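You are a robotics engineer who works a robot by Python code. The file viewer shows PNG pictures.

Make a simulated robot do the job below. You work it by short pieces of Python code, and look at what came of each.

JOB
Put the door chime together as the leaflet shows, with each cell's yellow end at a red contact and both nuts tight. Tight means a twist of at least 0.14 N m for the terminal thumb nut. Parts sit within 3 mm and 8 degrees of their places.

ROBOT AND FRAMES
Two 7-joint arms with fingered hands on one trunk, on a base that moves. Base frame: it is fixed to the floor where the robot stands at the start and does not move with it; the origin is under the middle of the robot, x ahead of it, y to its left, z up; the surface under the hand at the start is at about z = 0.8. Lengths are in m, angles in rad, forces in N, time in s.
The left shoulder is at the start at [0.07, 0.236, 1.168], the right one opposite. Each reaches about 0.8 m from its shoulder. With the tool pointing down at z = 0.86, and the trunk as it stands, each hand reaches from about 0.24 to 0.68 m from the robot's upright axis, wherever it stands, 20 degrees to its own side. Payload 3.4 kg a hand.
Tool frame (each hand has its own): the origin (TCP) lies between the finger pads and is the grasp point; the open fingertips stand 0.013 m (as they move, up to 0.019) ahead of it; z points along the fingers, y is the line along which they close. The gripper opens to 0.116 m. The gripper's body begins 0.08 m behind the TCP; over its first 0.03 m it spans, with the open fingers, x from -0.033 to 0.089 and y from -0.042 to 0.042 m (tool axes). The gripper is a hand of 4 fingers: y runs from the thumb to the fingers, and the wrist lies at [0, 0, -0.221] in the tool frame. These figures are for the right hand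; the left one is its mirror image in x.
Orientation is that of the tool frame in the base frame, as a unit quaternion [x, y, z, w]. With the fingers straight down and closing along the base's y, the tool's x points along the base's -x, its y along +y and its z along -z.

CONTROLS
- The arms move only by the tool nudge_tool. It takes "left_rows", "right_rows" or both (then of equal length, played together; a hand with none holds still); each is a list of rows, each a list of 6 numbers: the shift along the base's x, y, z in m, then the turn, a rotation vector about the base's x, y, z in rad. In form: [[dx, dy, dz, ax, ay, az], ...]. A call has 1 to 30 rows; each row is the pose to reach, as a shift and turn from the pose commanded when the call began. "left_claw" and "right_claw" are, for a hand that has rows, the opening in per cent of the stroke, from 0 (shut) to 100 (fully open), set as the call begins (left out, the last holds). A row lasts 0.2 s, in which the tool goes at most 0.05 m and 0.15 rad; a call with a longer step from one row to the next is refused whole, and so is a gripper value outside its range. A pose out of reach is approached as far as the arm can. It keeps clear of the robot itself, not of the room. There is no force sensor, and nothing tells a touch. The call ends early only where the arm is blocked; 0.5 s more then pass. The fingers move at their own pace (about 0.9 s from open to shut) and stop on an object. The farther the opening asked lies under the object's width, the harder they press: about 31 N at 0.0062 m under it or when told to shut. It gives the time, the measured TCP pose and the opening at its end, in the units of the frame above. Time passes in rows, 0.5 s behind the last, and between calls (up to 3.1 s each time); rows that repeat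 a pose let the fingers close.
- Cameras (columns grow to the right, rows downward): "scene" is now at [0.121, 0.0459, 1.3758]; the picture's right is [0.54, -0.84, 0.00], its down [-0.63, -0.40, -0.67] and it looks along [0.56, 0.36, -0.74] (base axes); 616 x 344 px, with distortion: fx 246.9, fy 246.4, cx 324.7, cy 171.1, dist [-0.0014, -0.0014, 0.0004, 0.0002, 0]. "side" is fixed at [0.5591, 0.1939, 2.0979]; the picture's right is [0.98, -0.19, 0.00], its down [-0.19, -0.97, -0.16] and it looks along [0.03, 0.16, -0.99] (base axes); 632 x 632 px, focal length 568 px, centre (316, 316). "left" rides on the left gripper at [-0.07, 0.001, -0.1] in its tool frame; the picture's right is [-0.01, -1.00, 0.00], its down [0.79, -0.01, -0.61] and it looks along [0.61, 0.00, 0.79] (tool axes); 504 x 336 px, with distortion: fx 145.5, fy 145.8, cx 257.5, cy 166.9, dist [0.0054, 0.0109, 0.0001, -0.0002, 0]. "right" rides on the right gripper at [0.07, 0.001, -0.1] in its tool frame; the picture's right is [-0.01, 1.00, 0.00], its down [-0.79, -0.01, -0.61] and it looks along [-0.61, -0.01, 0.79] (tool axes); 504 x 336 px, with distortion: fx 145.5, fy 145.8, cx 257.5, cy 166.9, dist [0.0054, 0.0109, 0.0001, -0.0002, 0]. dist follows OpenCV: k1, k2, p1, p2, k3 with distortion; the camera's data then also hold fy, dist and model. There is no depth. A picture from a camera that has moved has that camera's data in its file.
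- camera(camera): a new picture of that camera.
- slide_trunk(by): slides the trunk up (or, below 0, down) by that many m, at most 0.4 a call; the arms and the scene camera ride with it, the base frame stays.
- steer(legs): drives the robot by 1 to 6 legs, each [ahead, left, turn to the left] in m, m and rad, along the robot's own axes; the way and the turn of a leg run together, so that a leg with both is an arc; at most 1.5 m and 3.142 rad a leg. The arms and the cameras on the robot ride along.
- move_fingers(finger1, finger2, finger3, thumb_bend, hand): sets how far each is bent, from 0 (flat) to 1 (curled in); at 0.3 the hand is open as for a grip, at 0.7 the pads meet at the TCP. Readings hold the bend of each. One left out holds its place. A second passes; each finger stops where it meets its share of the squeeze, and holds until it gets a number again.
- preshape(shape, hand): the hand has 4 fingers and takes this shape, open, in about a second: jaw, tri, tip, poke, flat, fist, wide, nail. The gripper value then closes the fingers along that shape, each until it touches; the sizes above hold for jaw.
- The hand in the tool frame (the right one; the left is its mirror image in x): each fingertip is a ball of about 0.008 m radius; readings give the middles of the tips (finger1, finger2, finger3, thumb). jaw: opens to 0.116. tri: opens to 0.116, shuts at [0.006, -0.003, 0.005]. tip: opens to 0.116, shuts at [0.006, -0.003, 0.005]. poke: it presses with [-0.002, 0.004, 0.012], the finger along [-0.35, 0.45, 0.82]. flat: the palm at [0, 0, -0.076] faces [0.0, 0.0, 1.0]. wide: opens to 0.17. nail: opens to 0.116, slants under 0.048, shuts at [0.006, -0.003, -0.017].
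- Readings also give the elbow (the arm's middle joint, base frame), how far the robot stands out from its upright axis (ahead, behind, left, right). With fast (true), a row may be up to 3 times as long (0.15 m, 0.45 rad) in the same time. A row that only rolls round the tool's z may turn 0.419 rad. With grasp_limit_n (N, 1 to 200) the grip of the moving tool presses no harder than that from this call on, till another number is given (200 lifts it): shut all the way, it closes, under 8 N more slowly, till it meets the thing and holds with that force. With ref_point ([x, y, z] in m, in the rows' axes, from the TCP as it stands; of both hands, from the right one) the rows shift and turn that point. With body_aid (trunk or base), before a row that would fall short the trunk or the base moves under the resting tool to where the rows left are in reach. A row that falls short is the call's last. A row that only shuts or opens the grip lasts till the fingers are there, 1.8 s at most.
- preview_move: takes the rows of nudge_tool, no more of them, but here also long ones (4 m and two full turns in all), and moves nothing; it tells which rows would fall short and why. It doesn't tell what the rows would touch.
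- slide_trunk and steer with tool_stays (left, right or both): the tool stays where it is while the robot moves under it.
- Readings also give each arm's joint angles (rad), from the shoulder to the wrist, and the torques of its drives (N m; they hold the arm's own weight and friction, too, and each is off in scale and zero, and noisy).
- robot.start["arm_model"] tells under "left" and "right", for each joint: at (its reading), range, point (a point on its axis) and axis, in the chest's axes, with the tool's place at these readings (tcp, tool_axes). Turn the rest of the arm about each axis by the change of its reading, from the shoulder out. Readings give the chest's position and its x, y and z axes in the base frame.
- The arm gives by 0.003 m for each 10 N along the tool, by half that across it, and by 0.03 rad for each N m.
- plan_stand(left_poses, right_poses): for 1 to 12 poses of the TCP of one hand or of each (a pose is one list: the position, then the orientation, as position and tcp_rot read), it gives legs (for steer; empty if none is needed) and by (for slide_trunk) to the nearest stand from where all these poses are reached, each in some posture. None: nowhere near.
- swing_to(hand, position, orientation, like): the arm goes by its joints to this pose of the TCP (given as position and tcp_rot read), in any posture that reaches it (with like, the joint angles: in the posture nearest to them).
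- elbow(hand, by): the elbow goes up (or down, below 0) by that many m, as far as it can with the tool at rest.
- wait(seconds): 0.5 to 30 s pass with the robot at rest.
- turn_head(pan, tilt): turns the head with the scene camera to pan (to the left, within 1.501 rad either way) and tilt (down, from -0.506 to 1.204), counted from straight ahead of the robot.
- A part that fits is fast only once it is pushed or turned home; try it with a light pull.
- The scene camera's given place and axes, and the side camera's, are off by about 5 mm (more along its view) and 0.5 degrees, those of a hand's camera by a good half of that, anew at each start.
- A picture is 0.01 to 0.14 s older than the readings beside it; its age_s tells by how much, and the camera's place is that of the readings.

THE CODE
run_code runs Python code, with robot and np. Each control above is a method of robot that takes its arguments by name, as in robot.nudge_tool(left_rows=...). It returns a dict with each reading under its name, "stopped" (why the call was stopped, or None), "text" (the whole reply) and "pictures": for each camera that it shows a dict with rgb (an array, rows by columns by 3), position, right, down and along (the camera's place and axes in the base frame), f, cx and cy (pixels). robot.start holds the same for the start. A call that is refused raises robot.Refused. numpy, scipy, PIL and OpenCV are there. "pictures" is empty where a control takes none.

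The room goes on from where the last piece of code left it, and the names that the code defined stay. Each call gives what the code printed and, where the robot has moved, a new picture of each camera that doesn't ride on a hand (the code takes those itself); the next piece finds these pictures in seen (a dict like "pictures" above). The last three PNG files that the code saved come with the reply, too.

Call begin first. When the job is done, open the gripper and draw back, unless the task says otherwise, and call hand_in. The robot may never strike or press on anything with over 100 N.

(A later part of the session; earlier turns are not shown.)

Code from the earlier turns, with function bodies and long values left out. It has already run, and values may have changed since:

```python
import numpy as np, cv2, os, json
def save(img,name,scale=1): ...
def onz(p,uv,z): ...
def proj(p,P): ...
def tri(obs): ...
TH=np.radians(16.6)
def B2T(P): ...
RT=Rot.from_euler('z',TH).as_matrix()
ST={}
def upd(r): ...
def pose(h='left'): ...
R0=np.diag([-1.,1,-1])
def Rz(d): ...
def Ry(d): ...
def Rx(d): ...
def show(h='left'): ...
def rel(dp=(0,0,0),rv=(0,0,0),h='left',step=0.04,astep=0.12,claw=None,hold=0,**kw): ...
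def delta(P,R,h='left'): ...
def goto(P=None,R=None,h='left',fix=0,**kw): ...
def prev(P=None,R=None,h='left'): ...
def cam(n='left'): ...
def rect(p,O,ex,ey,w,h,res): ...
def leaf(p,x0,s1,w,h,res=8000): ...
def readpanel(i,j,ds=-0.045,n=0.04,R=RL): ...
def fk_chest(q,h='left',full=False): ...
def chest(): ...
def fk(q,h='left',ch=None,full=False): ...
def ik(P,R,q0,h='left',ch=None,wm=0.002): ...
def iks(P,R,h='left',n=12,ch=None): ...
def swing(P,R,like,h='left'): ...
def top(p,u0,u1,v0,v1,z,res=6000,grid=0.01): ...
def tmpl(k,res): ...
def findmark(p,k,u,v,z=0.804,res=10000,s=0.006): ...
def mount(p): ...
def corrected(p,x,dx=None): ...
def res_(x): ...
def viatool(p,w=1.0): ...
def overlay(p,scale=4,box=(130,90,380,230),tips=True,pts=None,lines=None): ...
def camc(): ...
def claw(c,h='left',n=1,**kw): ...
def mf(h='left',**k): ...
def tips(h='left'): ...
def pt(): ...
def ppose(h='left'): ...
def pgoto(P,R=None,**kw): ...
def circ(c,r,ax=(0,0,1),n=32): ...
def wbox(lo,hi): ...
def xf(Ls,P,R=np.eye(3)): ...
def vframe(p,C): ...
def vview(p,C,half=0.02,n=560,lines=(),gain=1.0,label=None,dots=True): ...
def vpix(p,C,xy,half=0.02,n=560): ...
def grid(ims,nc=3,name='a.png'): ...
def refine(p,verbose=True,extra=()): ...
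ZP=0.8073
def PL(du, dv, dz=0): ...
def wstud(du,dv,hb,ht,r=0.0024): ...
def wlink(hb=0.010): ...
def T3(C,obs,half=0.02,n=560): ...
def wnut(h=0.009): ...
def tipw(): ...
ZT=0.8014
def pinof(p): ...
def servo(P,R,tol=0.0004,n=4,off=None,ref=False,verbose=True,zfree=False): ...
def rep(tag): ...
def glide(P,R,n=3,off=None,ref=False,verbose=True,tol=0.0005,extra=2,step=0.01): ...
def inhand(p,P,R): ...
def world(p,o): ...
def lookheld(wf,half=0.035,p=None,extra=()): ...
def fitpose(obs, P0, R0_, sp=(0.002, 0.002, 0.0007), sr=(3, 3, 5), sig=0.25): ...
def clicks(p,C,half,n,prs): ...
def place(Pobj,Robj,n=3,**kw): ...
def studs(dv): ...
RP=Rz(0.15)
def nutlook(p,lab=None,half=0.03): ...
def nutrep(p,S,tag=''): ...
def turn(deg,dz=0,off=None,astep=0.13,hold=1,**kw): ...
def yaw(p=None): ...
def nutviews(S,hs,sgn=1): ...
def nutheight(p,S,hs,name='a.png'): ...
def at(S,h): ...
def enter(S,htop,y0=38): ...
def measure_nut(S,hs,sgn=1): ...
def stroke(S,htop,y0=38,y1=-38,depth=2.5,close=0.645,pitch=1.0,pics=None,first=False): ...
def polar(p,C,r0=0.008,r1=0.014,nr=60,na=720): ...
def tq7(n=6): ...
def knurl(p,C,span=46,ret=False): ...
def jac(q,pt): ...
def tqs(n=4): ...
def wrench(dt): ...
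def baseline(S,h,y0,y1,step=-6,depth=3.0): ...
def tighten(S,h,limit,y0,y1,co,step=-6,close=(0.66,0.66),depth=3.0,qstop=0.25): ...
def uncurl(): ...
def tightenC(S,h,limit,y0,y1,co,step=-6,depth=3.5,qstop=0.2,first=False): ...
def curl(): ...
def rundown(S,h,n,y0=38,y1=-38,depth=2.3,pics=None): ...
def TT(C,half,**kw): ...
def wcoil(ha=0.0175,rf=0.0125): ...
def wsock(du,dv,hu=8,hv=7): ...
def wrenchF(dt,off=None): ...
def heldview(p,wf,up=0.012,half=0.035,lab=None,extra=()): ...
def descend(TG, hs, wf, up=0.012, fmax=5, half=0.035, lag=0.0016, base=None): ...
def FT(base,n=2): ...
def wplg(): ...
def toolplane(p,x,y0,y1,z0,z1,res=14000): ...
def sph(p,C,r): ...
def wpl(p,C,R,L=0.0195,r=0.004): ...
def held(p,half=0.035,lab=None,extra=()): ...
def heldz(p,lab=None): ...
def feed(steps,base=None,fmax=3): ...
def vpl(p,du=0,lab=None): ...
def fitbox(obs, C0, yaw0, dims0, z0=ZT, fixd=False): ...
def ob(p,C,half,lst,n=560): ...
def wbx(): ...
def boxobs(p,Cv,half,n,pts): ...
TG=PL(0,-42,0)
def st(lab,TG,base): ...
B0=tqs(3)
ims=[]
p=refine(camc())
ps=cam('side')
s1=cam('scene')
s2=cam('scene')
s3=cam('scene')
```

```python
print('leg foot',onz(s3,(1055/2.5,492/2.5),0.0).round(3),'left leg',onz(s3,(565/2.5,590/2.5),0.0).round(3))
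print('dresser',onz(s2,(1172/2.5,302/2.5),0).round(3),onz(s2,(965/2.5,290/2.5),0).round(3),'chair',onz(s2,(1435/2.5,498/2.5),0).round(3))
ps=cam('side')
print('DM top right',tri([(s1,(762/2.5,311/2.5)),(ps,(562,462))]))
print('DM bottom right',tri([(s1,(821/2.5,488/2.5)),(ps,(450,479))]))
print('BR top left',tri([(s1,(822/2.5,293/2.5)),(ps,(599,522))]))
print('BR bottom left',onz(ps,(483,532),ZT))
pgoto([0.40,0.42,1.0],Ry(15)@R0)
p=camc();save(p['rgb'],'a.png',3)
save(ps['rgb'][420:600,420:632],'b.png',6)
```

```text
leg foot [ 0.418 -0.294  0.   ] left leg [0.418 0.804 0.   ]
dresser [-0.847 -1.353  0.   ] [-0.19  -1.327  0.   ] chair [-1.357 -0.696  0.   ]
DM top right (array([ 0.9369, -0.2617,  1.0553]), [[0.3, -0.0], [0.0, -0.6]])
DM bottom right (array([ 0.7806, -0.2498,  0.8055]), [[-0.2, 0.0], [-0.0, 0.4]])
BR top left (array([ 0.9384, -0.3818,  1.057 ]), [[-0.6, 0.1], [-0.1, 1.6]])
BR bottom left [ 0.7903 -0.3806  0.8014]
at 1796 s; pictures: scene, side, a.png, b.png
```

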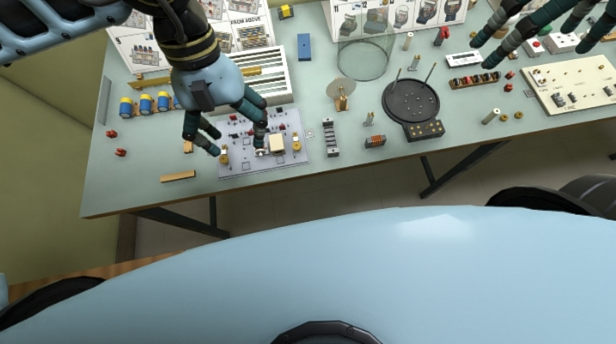

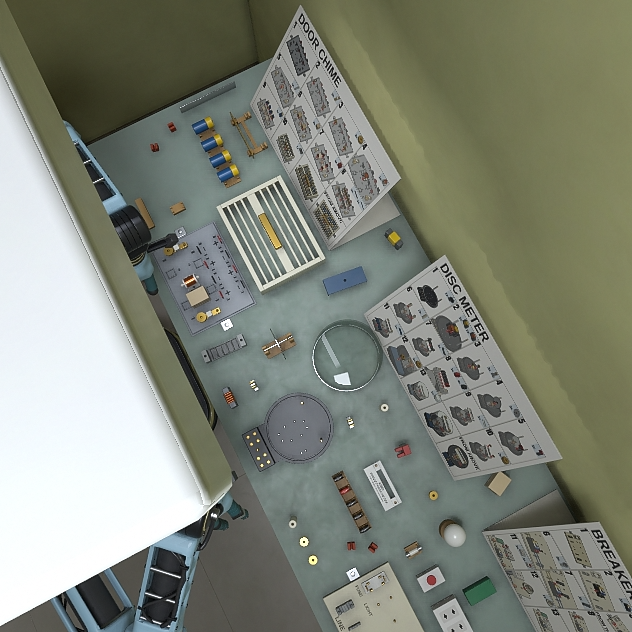

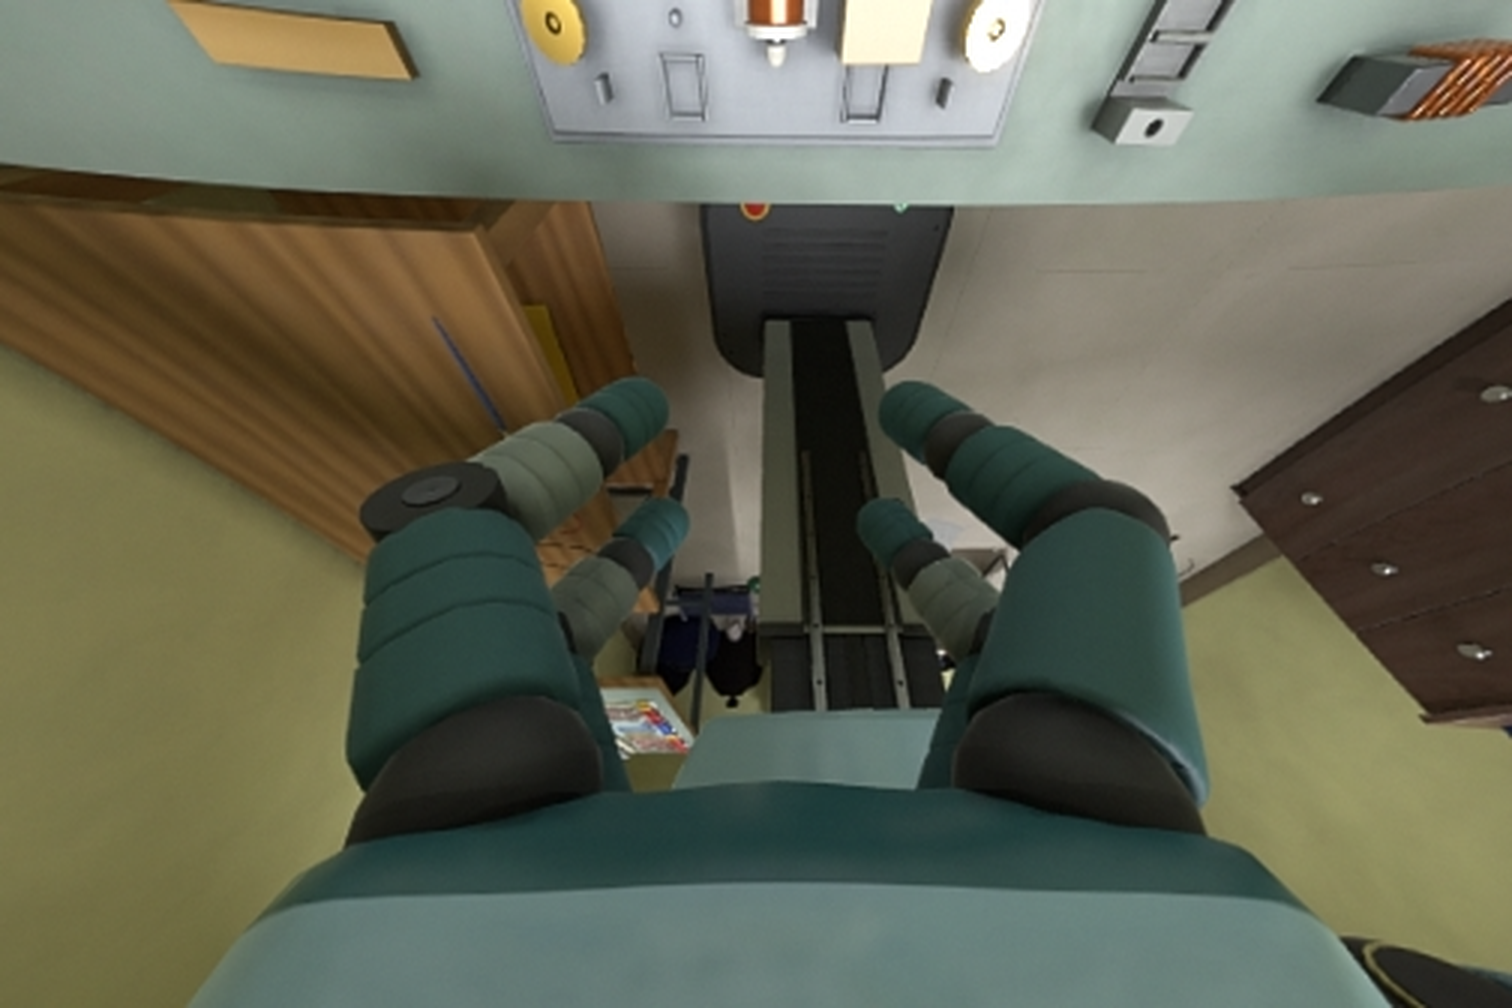

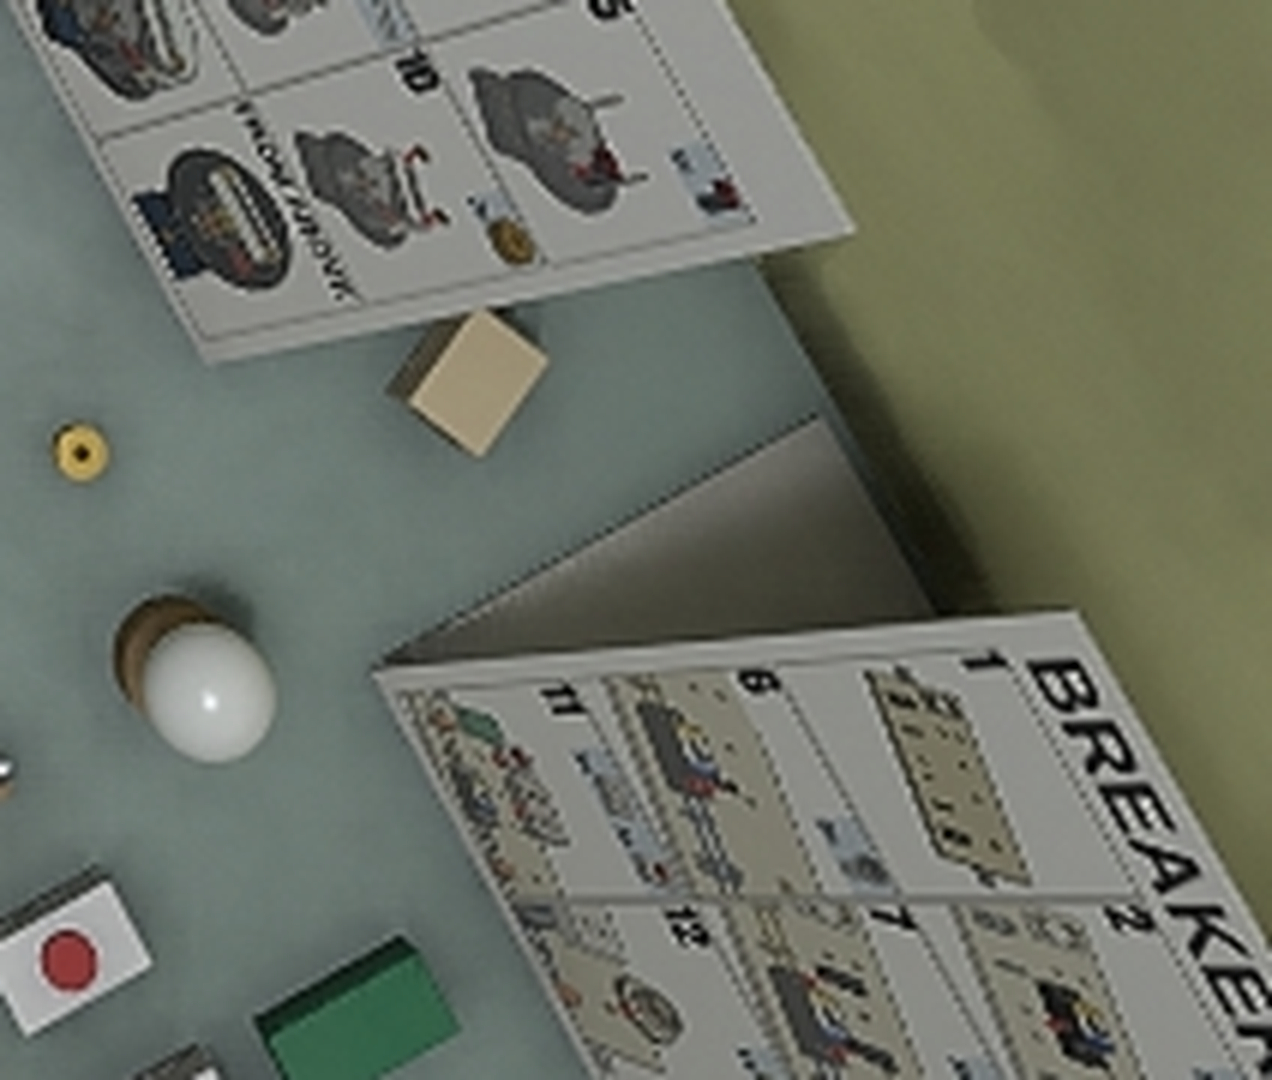

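```python
pgoto([0.40,0.45,1.0],R0)
upd(robot.turn_head(pan=0.25,tilt=0.75))
def hv(lab):
    p=camc();s=cam('scene');P,R=pose()
    a=cv2.resize(p['rgb'],(504,336));b=vview(s,P+[0,0,0.05],0.13,n=336)
    im=np.hstack([a,b]).copy();cv2.putText(im,lab,(5,20),0,0.6,(255,0,0),2);return im
ims=[]
for sh in('flat','fist','poke'):
    upd(robot.preshape(shape=sh,hand='left'));upd(robot.wait(seconds=1));print(sh,end=' ');pt();ims.append(hv(sh))
    if sh=='flat':
        for c in(50,25,0):
            claw(c,n=5,grasp_limit_n=10);print(sh,c,ST['left_shape'],end=' ');pt();ims.append(hv(sh+str(c)))
grid(ims,2)
```

```text
flat 0.0001 [0.51, 0.64, 0.64, 0.0] [[-18.9, 31.3, 15.0], [18.7, 9.9, 13.1], [18.1, -10.1, 12.6], [-18.6, 20.1, 1.8]]
flat 50 flat 0.0001 [0.51, 0.64, 0.64, 0.0] [[-18.3, 30.2, 14.7], [18.7, 9.9, 13.1], [18.1, -10.1, 12.6], [-17.9, 19.2, 2.9]]
flat 25 flat 0.0001 [0.51, 0.64, 0.64, 0.0] [[-18.3, 30.2, 14.7], [18.7, 9.9, 13.1], [18.1, -10.1, 12.6], [-17.9, 19.2, 2.9]]
flat 0 flat 0.0001 [0.51, 0.64, 0.64, 0.0] [[-18.3, 30.2, 14.7], [18.7, 9.9, 13.1], [18.1, -10.1, 12.6], [-17.9, 19.2, 2.9]]
fist 0.0001 [0.91, 0.71, 0.73, 0.31] [[-19.1, -29.8, -18.5], [19.1, 6.4, 5.5], [19.0, -1.8, 4.3], [-18.1, -37.0, 12.0]]
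poke 0.0001 [0.73, 0.73, 0.73, 0.3] [[-19.0, 13.7, -20.9], [18.0, 12.6, -20.9], [19.4, -11.6, -20.4], [-1.1, 1.2, 6.3]]
at 1819 s; pictures: scene, side, a.png
```

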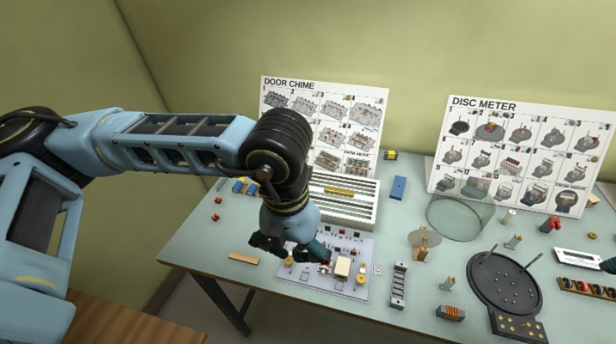

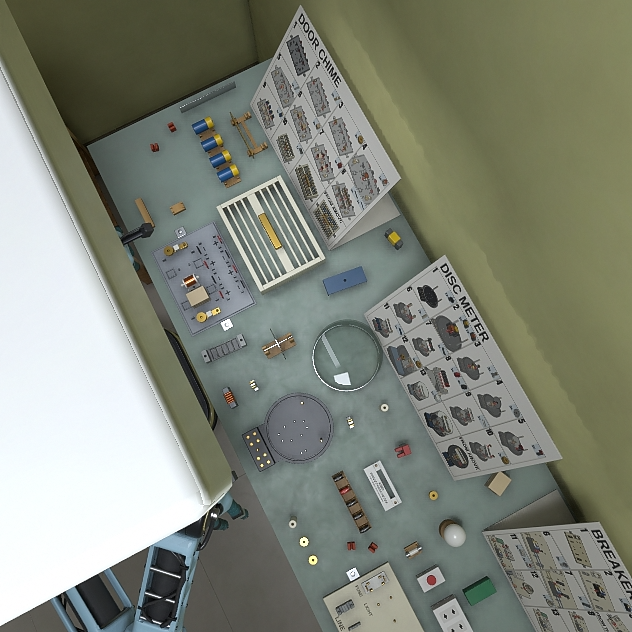

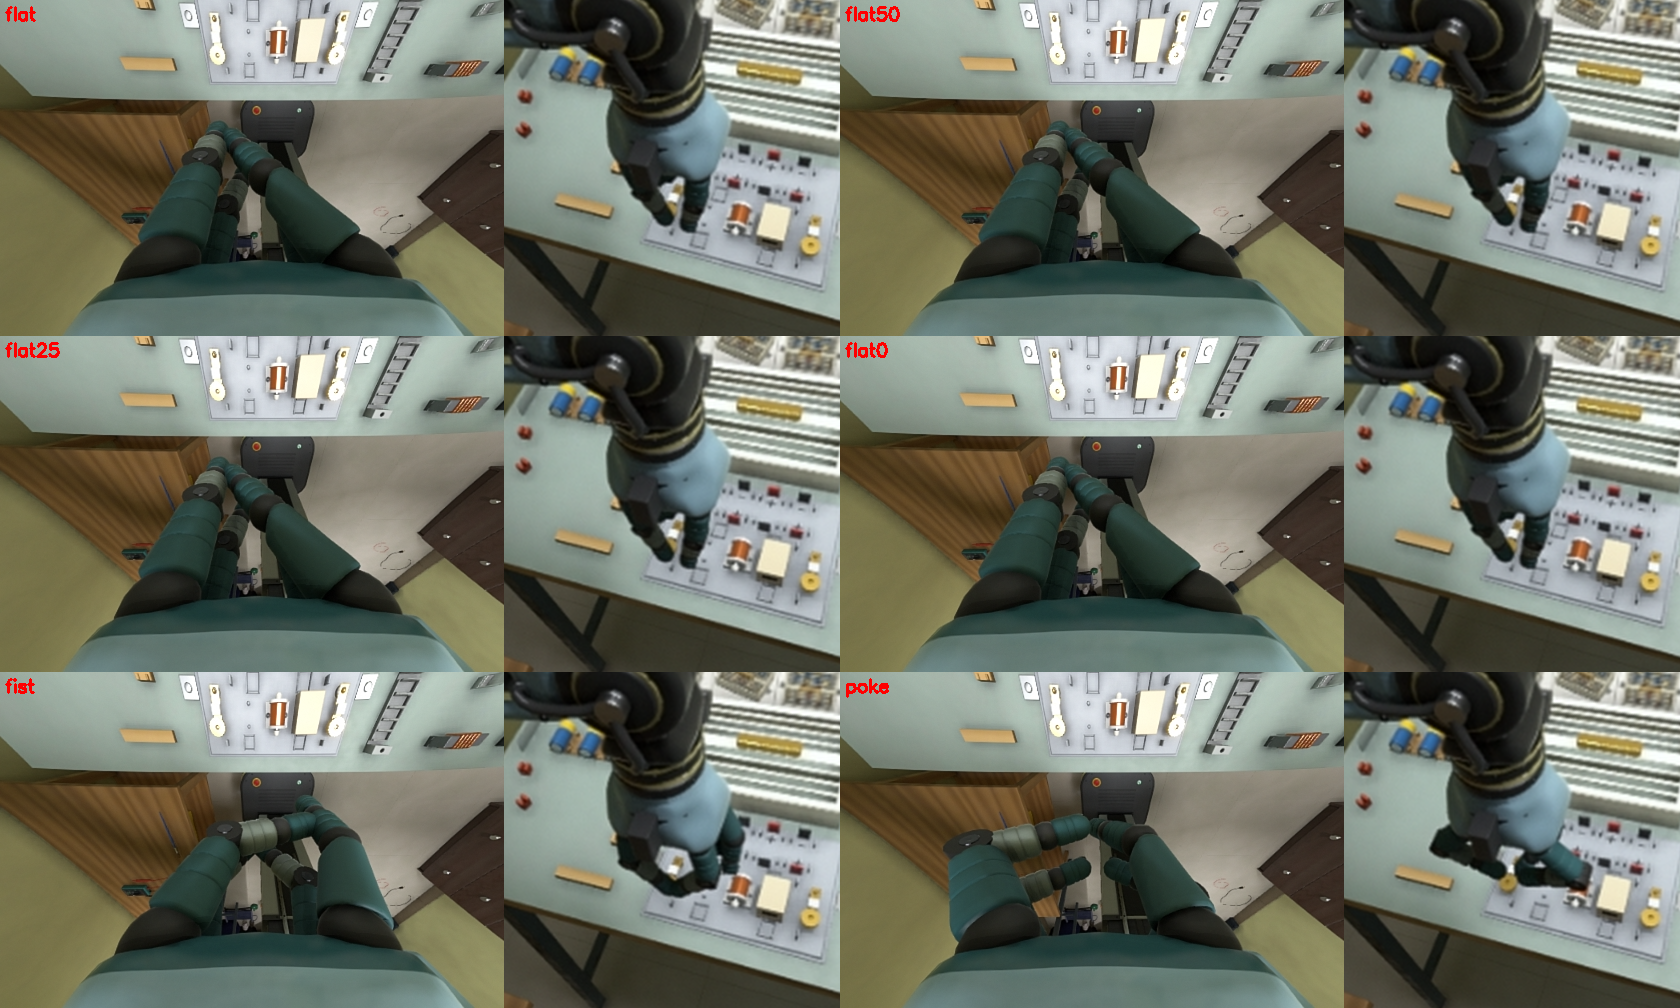

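```python
upd(robot.preshape(shape='jaw',hand='left'));upd(robot.wait(seconds=1));claw(100,n=5,grasp_limit_n=10);pt()
pgoto([0.33,0.50,0.95],Ry(-10)@R0);show();pa=camc()
pgoto([0.33,0.30,0.95],Ry(-10)@R0);show();pb=camc()
save(pa['rgb'],'a.png',3);save(pb['rgb'],'b.png',3)
```

```text
0.1156 [0.3, 0.3, 0.3, 0.3] [[-19.6, 66.2, 4.2], [19.8, 66.2, 5.1], [18.8, -66.1, 4.3], [-18.6, -66.1, 4.8]]
left P [0.356  0.4683 0.9856] rpy [ 0.18 -3.62 -0.26] w 0.1156 q [1.651, 0.953, -1.506, 2.515, -1.504, 1.613, -0.012] stop None
left P [0.3098 0.3014 0.9514] rpy [  0.23 -10.13   0.36] w 0.1157 q [1.67, 0.136, -1.627, 2.265, -1.674, 1.573, 0.565] stop None
at 1824 s; pictures: scene, side, a.png, b.png
```

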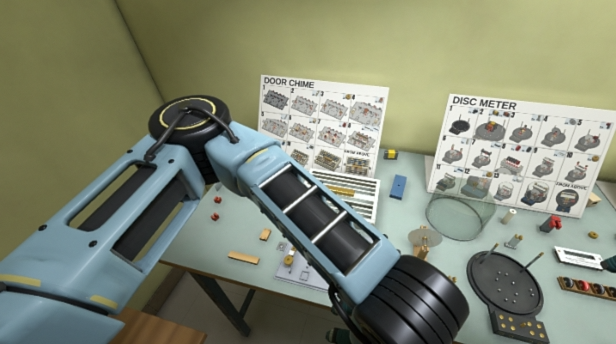

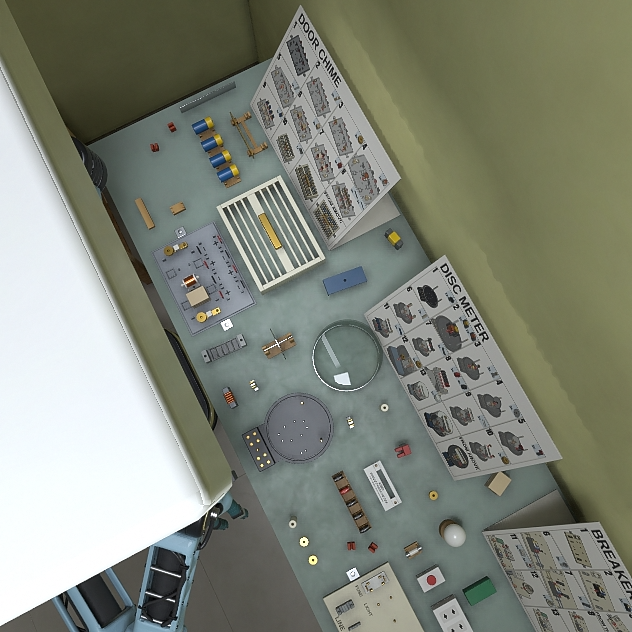

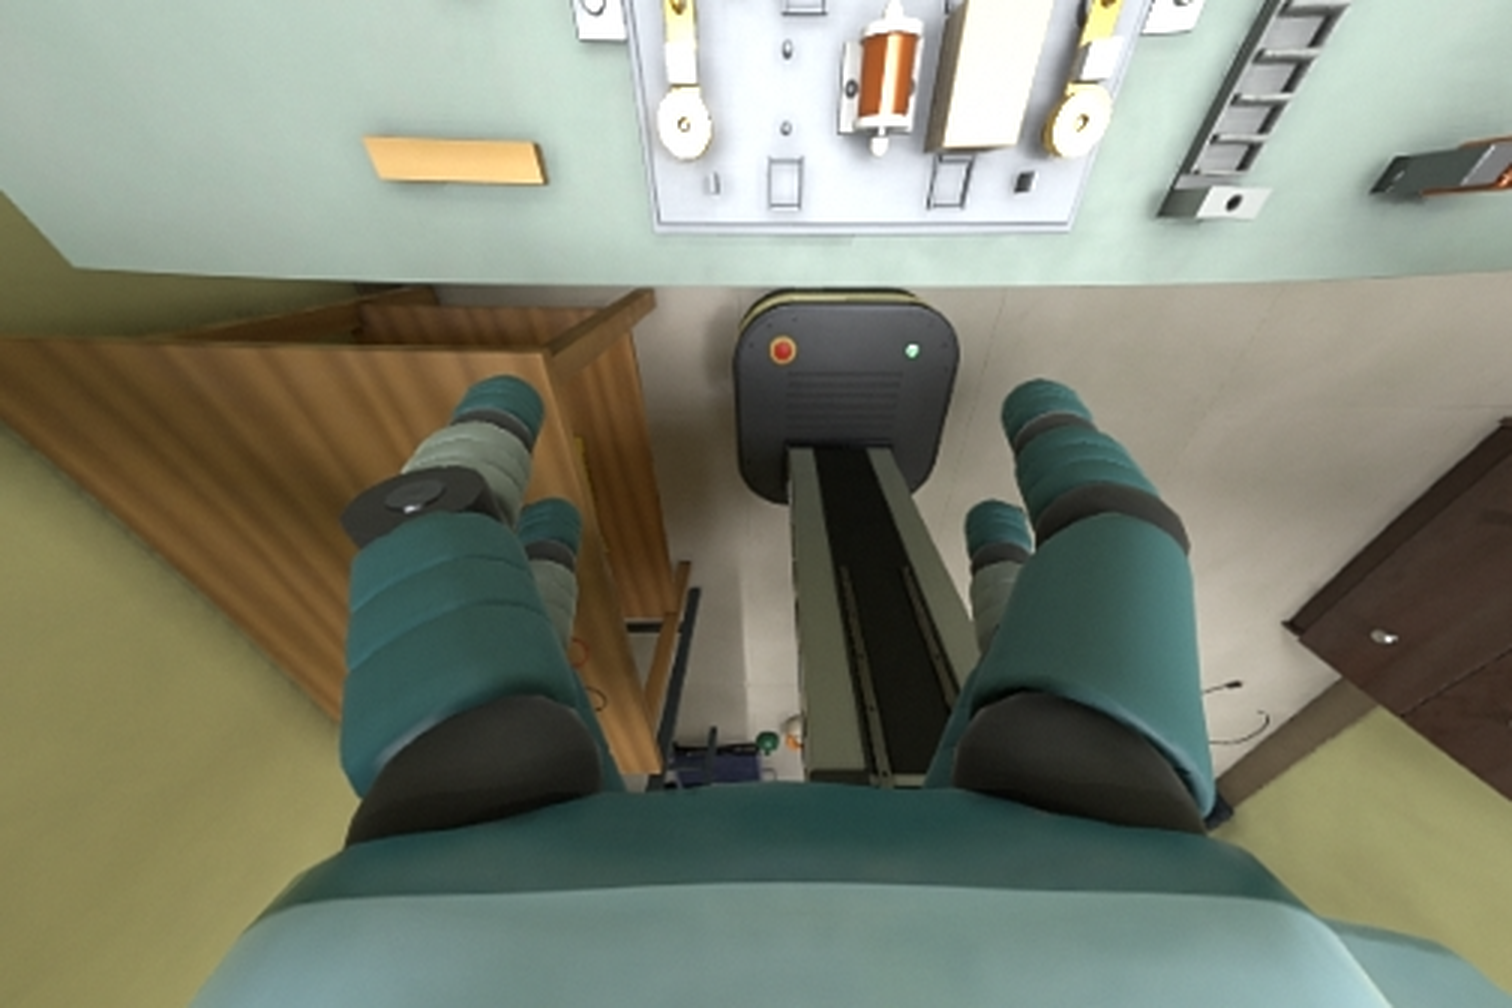

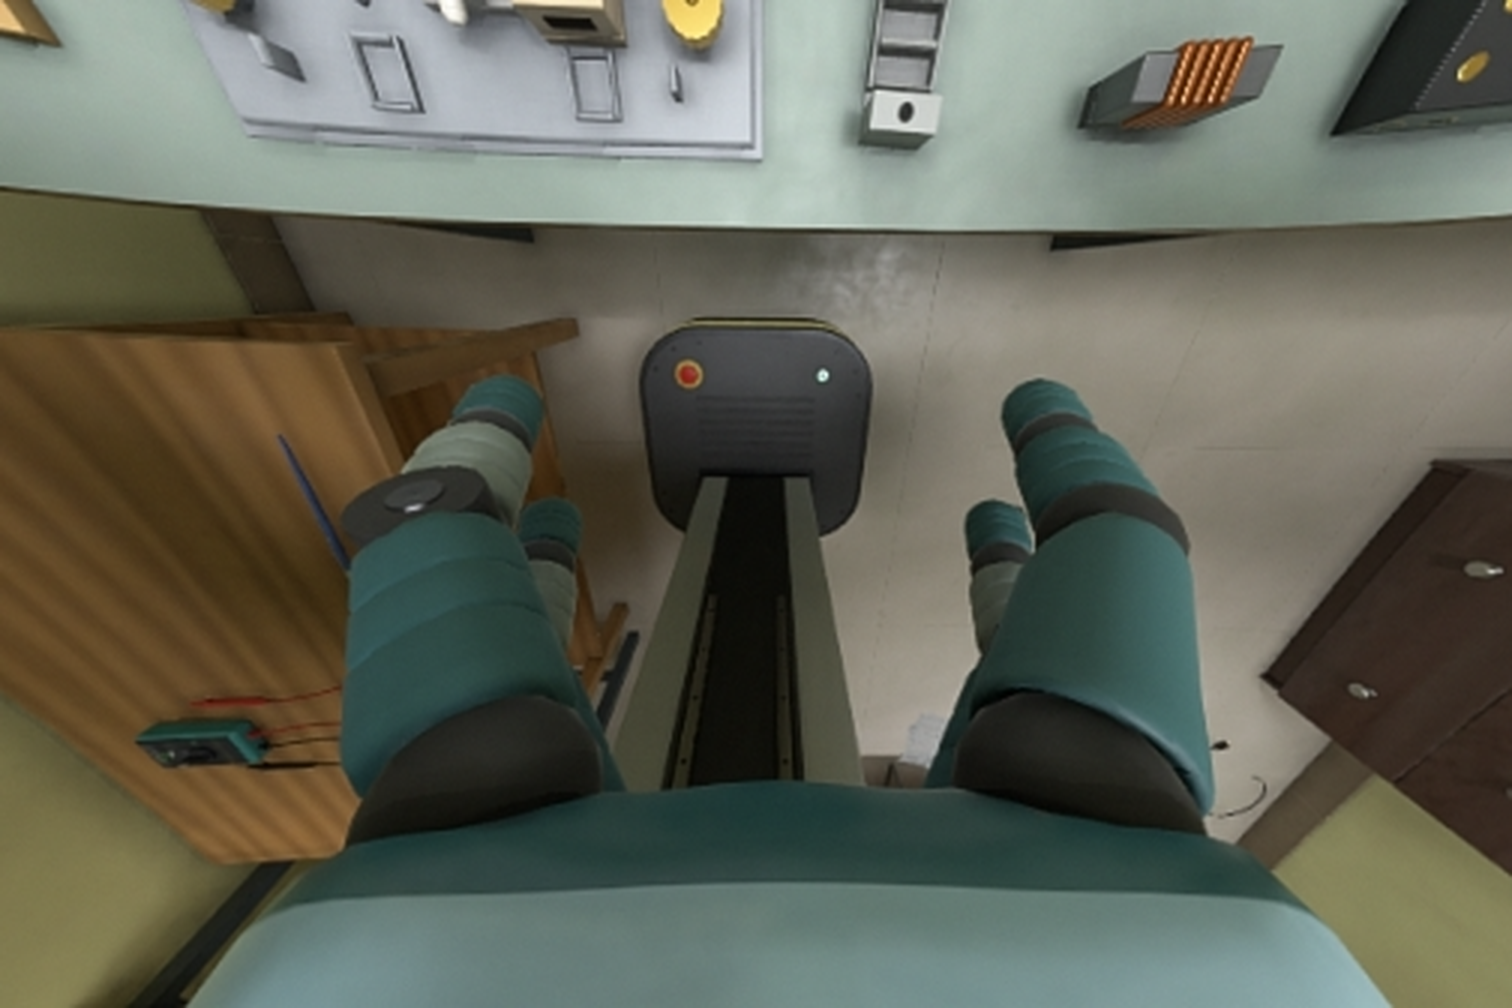

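```python
X,e=tri([(pa,(783/3-.33,349/3-.33)),(pb,(688/3-.33,374/3-.33))]);print(X,e)
z=X[2]-0.02
for nm,px in dict(left=(640,385),right=(873,385),front=(760,318),col_l=(703,477),col_r=(810,477)).items(): print(nm,onz(pb,np.array(px)/3-.33,z).round(3),onz(pb,np.array(px)/3-.33,z-0.08).round(3))
print('legs',onz(pb,np.array((535,241))/3,0).round(3),onz(pb,np.array((1051,250))/3,0).round(3))
print(RT.T@np.r_[ST['robot x, y, heading'][:2],0])
print([ (j['range']) for j in robot.start['arm_model']['left']['joints']] if 'joints' in robot.start['arm_model']['left'] else robot.start['arm_model']['left'])
```

```text
[0.2008 0.4493 0.263 ] [[-0.1, 0.2], [0.1, -0.2]]
left [0.174 0.543 0.243] [0.156 0.567 0.163]
right [0.182 0.113 0.243] [0.164 0.095 0.163]
front [0.292 0.322 0.243] [0.286 0.324 0.163]
col_l [-0.009  0.438  0.243] [-0.045  0.451  0.163]
col_r [-0.006  0.219  0.243] [-0.041  0.211  0.163]
legs [0.407 0.793 0.   ] [ 0.409 -0.282  0.   ]
[0.0588 0.3293 0.    ]
{'at': [0.59655, 2.26369, -0.49306, 2.01359, -0.97738, 1.51826, -1.5132], 'range': [[-1.15192, 2.96706], [-0.40143, 2.56563], [-2.56563, 2.56563], [0.03491, 2.51327], [-2.86234, 2.86234], [-2.00713, 2.00713], [-3.00197, 3.00197]], 'point': [[0.0679, 0.1672, 0.0005], [0.0679, 0.2341, 0.0006], [0.0384, 0.2972, 0.044], [-0.0038, 0.453, 0.1509], [0.0952, 0.4711, 0.1622], [0.301, 0.4595, 0.1519], [0.3012, 0.4597, 0.0969]], 'axis': [[0.0, -1.0, -0.0017], [0.8263, -0.0009, 0.5633], [0.3598, -0.7685, -0.5291], [-0.0094, 0.5641, -0.8257], [-0.9972, 0.0564, 0.0498], [0.0566, 0.9984, 0.0041], [-0.003, -0.0039, 1.0]], 'slides': [False, False, False, False, False, False, False], 'tcp': [0.3017, 0.4603, -0.0695], 'tool_axes': [[-1.0, -0.0009, -0.003], [-0.0009, 1.0, 0.0039], [0.003, 0.0039, -1.0]]}
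at 1824 s; pictures: none, as the robot has not moved
```

```python
pgoto([0.42,0.40,0.97],R0);pgoto([0.44,0.50,1.06],R0);show()
def basepos():
    x,y,h=ST['robot x, y, heading'];p=RT.T@np.array([x,y,0]);return np.array([p[0],p[1],np.degrees(h)-16.6])
def drive(u,v,hd=None,**kw):
    b=basepos();a=np.radians(b[2]);d=np.array([u-b[0],v-b[1]])
    leg=[float(d[0]*np.cos(a)+d[1]*np.sin(a)),float(-d[0]*np.sin(a)+d[1]*np.cos(a)),0.0 if hd is None else float(np.radians(hd-b[2]))]
    r=upd(robot.steer(legs=[leg],**kw));print('base',basepos().round(3),r['stopped']);return r
print(basepos(),TH if 'TH' in globals() else '')
drive(0.059,-0.2)
upd(robot.turn_head(pan=-0.9,tilt=0.5));s1=cam('scene');save(s1['rgb'],'a.png',2.5)
upd(robot.turn_head(pan=-1.5,tilt=0.9));s2=cam('scene');save(s2['rgb'],'b.png',2.5)
```

```text
left P [0.422  0.5004 1.0643] rpy [-0.34  0.05 -0.16] w 0.1157 q [1.768, 0.963, -1.377, 2.176, -1.267, 1.787, -0.316] stop None
[0.0588 0.3292 0.0731] 0.2897246558310587
base [ 0.058 -0.201 -0.156] None
at 1833 s; pictures: scene, side, a.png, b.png
```

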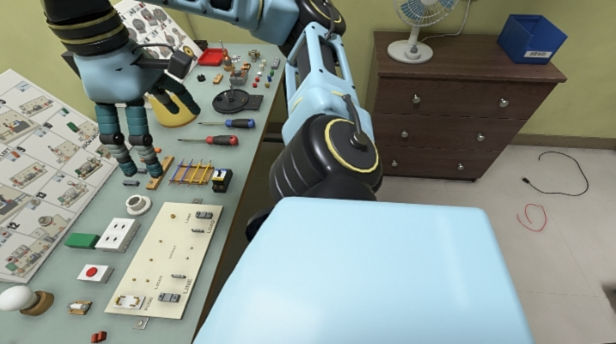

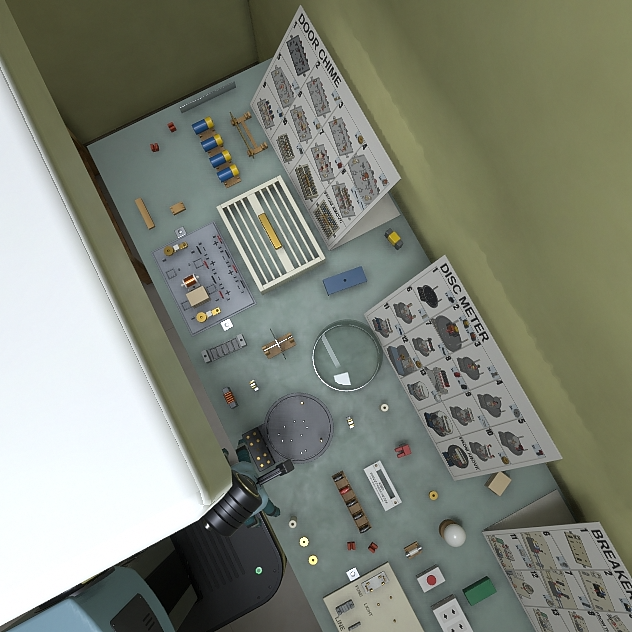

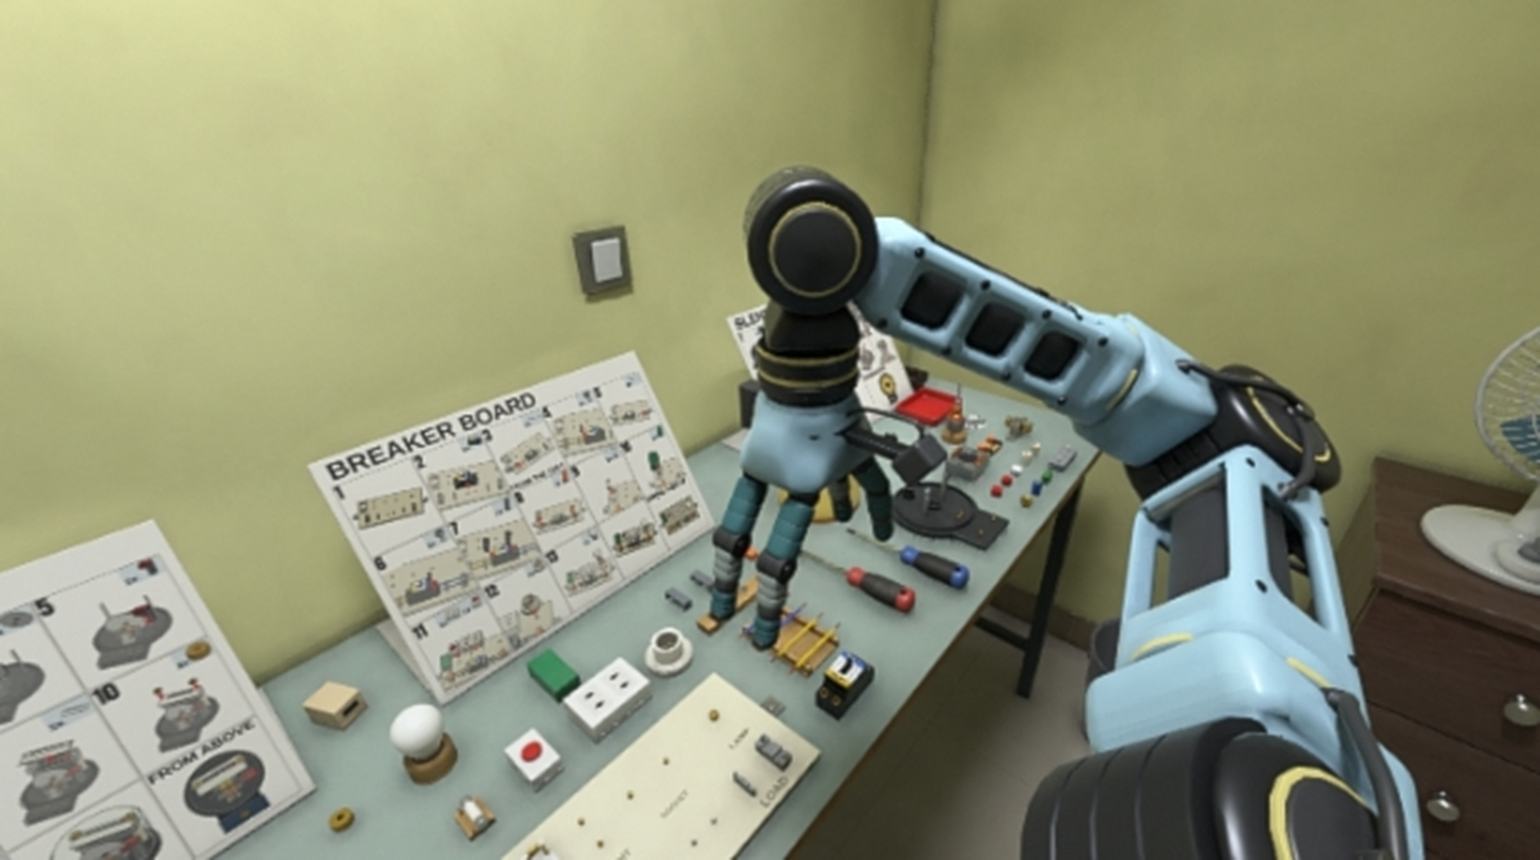

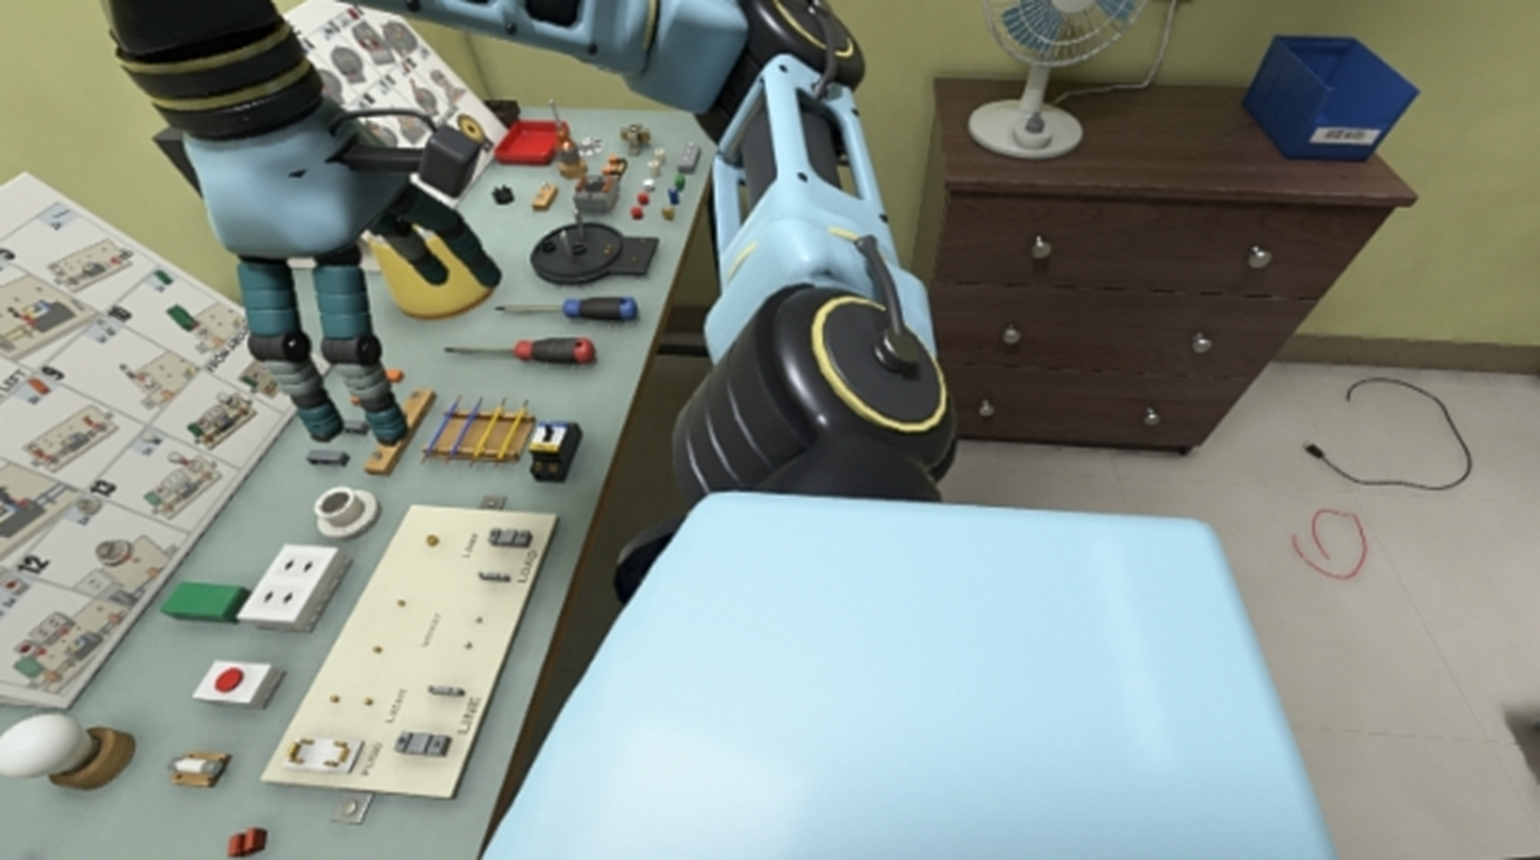

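```python
drive(0.059,-0.61,0)
upd(robot.turn_head(pan=0.4,tilt=0.7))
pgoto([0.38,-0.52,1.0],R0)
p=camc();save(p['rgb'],'a.png',3)
print('legs',[proj(p,[0.41,v,0])[0]*3 for v in(-0.282,-0.33)])
pgoto([0.44,-0.44,1.06],R0)
s1=cam('scene');save(s1['rgb'],'b.png',2.5)
```

```text
base [ 0.062 -0.609  0.016] None
legs [array([653.1212, 170.8899]), array([677.1969, 171.3604])]
at 1841 s; pictures: scene, side, a.png, b.png
```

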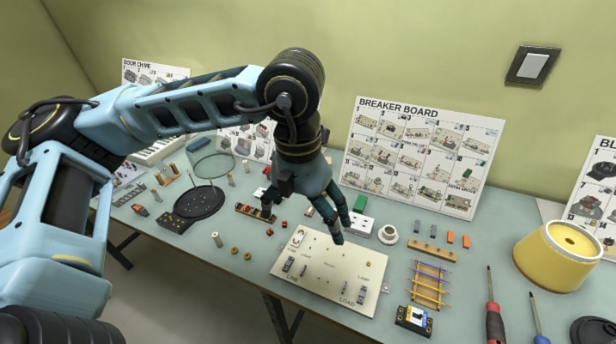

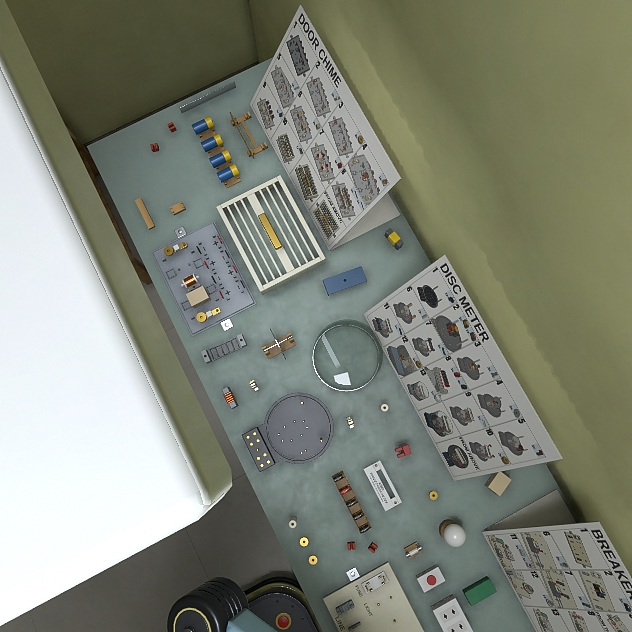

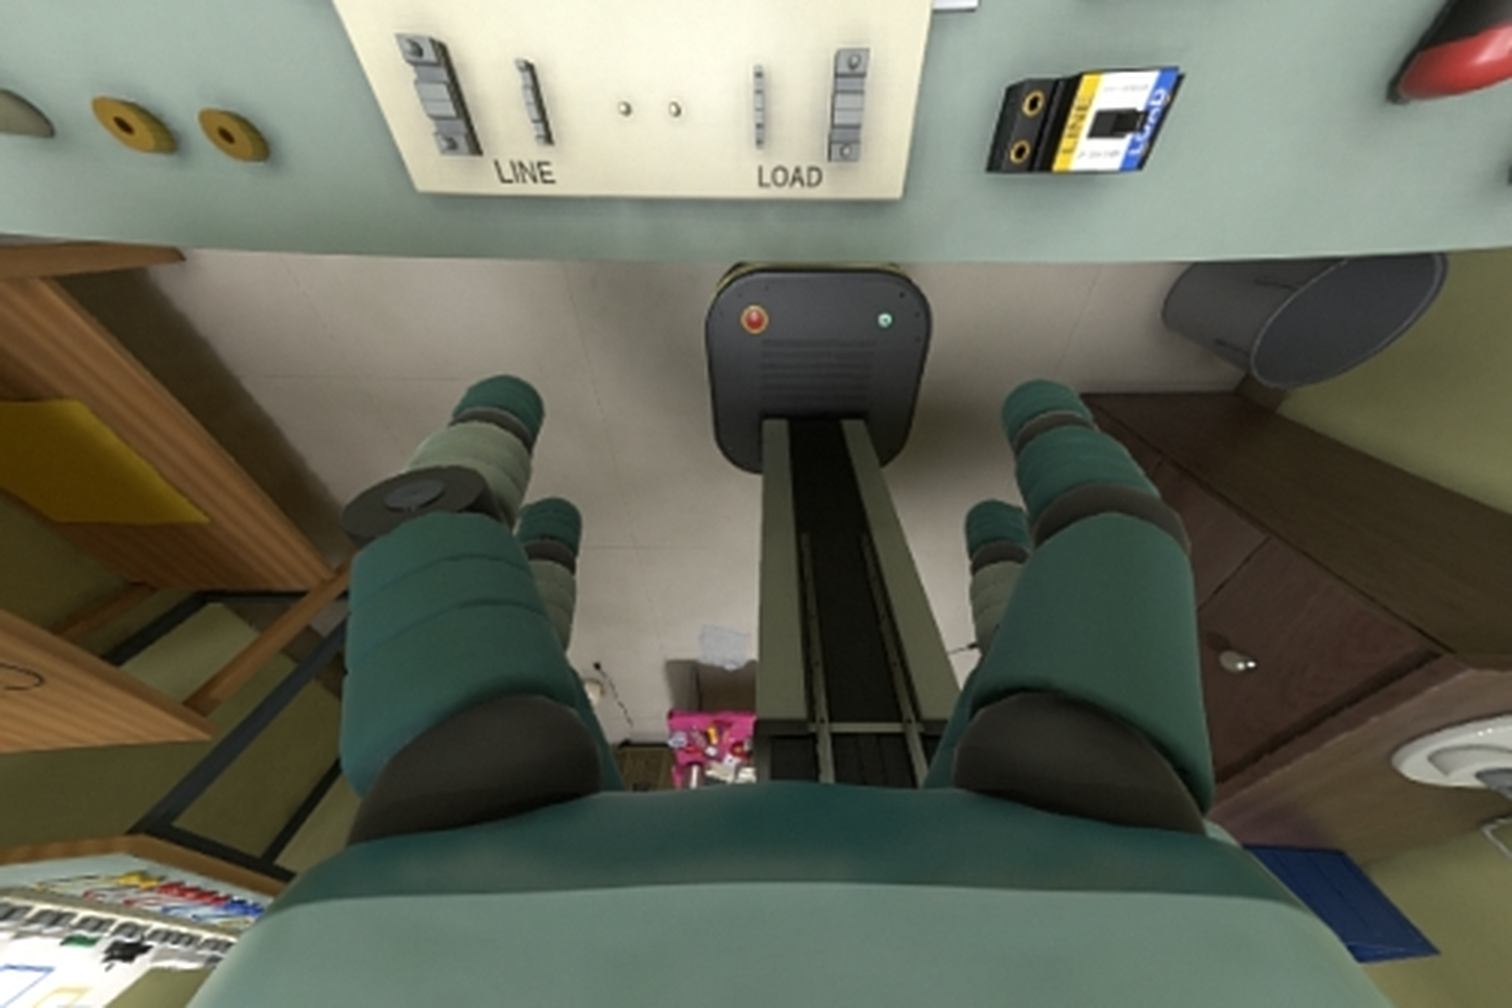

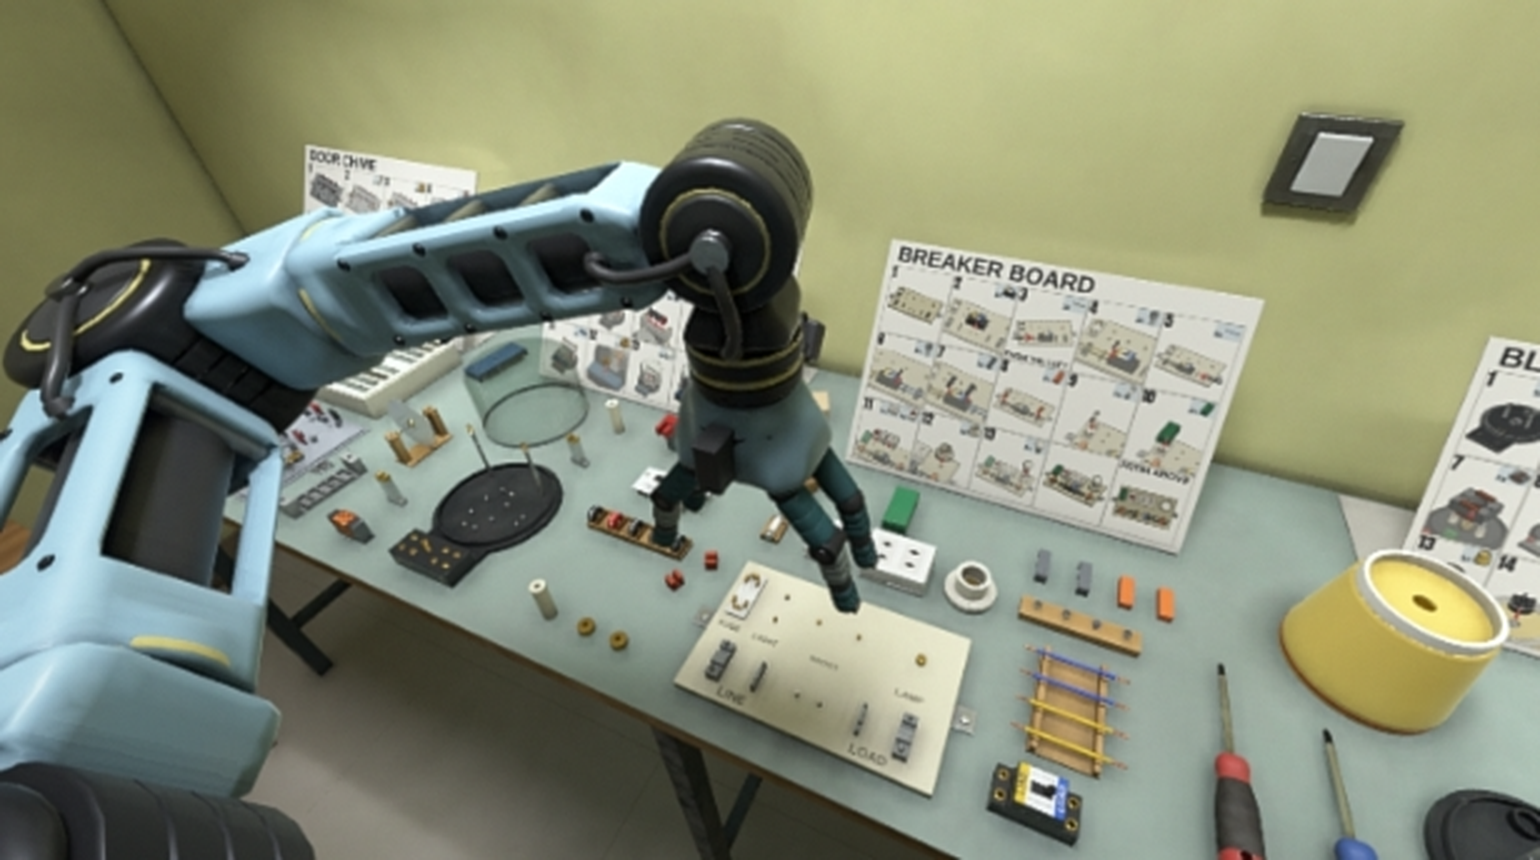

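```python
drive(0.29,-0.615,0)
HP=np.array([0.66,-0.50,1.10])
HV={}
ims=[]
upd(robot.turn_head(pan=0.3,tilt=0.55))
for y in(0,-75,-150,75):
    if y==75: goto(HP,R0)
    goto(HP,Rz(y)@R0,claw=45);show()
    s=cam('scene');P,R=pose();HV[y]=(s,P,R)
    L=xf(wbox([-0.033,-0.042,-0.123],[0.033,0.042,-0.076])+wbox([-0.089,-0.015,-0.12],[-0.055,0.015,-0.085]),P,R)
    ims.append(vview(s,P+[0,0,0.10],0.15,n=750,lines=L,gain=1.4,label=y))
grid(ims,2)
```

```text
base [ 0.292 -0.614 -0.156] None
left P [ 0.6585 -0.4985  1.0988] rpy [-0.23  0.03 -0.16] w 0.0613 q [1.84, 0.728, -1.356, 2.026, -1.206, 1.824, -0.206] stop None
left P [ 0.6615 -0.5002  1.1009] rpy [  0.14   0.21 -74.75] w 0.0522 q [1.833, 0.719, -1.353, 2.021, -1.216, 1.827, -1.506] stop None
left P [ 0.6598 -0.5017  1.0974] rpy [  -0.09   -0.21 -150.08] w 0.0522 q [1.78, 0.709, -1.29, 2.019, -1.232, 1.866, -2.808] stop None
left P [ 0.6602 -0.5002  1.1   ] rpy [-0.17 -0.32 75.18] w 0.0522 q [2.187, 0.728, -1.716, 2.019, -1.051, 1.621, 1.012] stop None
at 1859 s; pictures: scene, side, a.png
```

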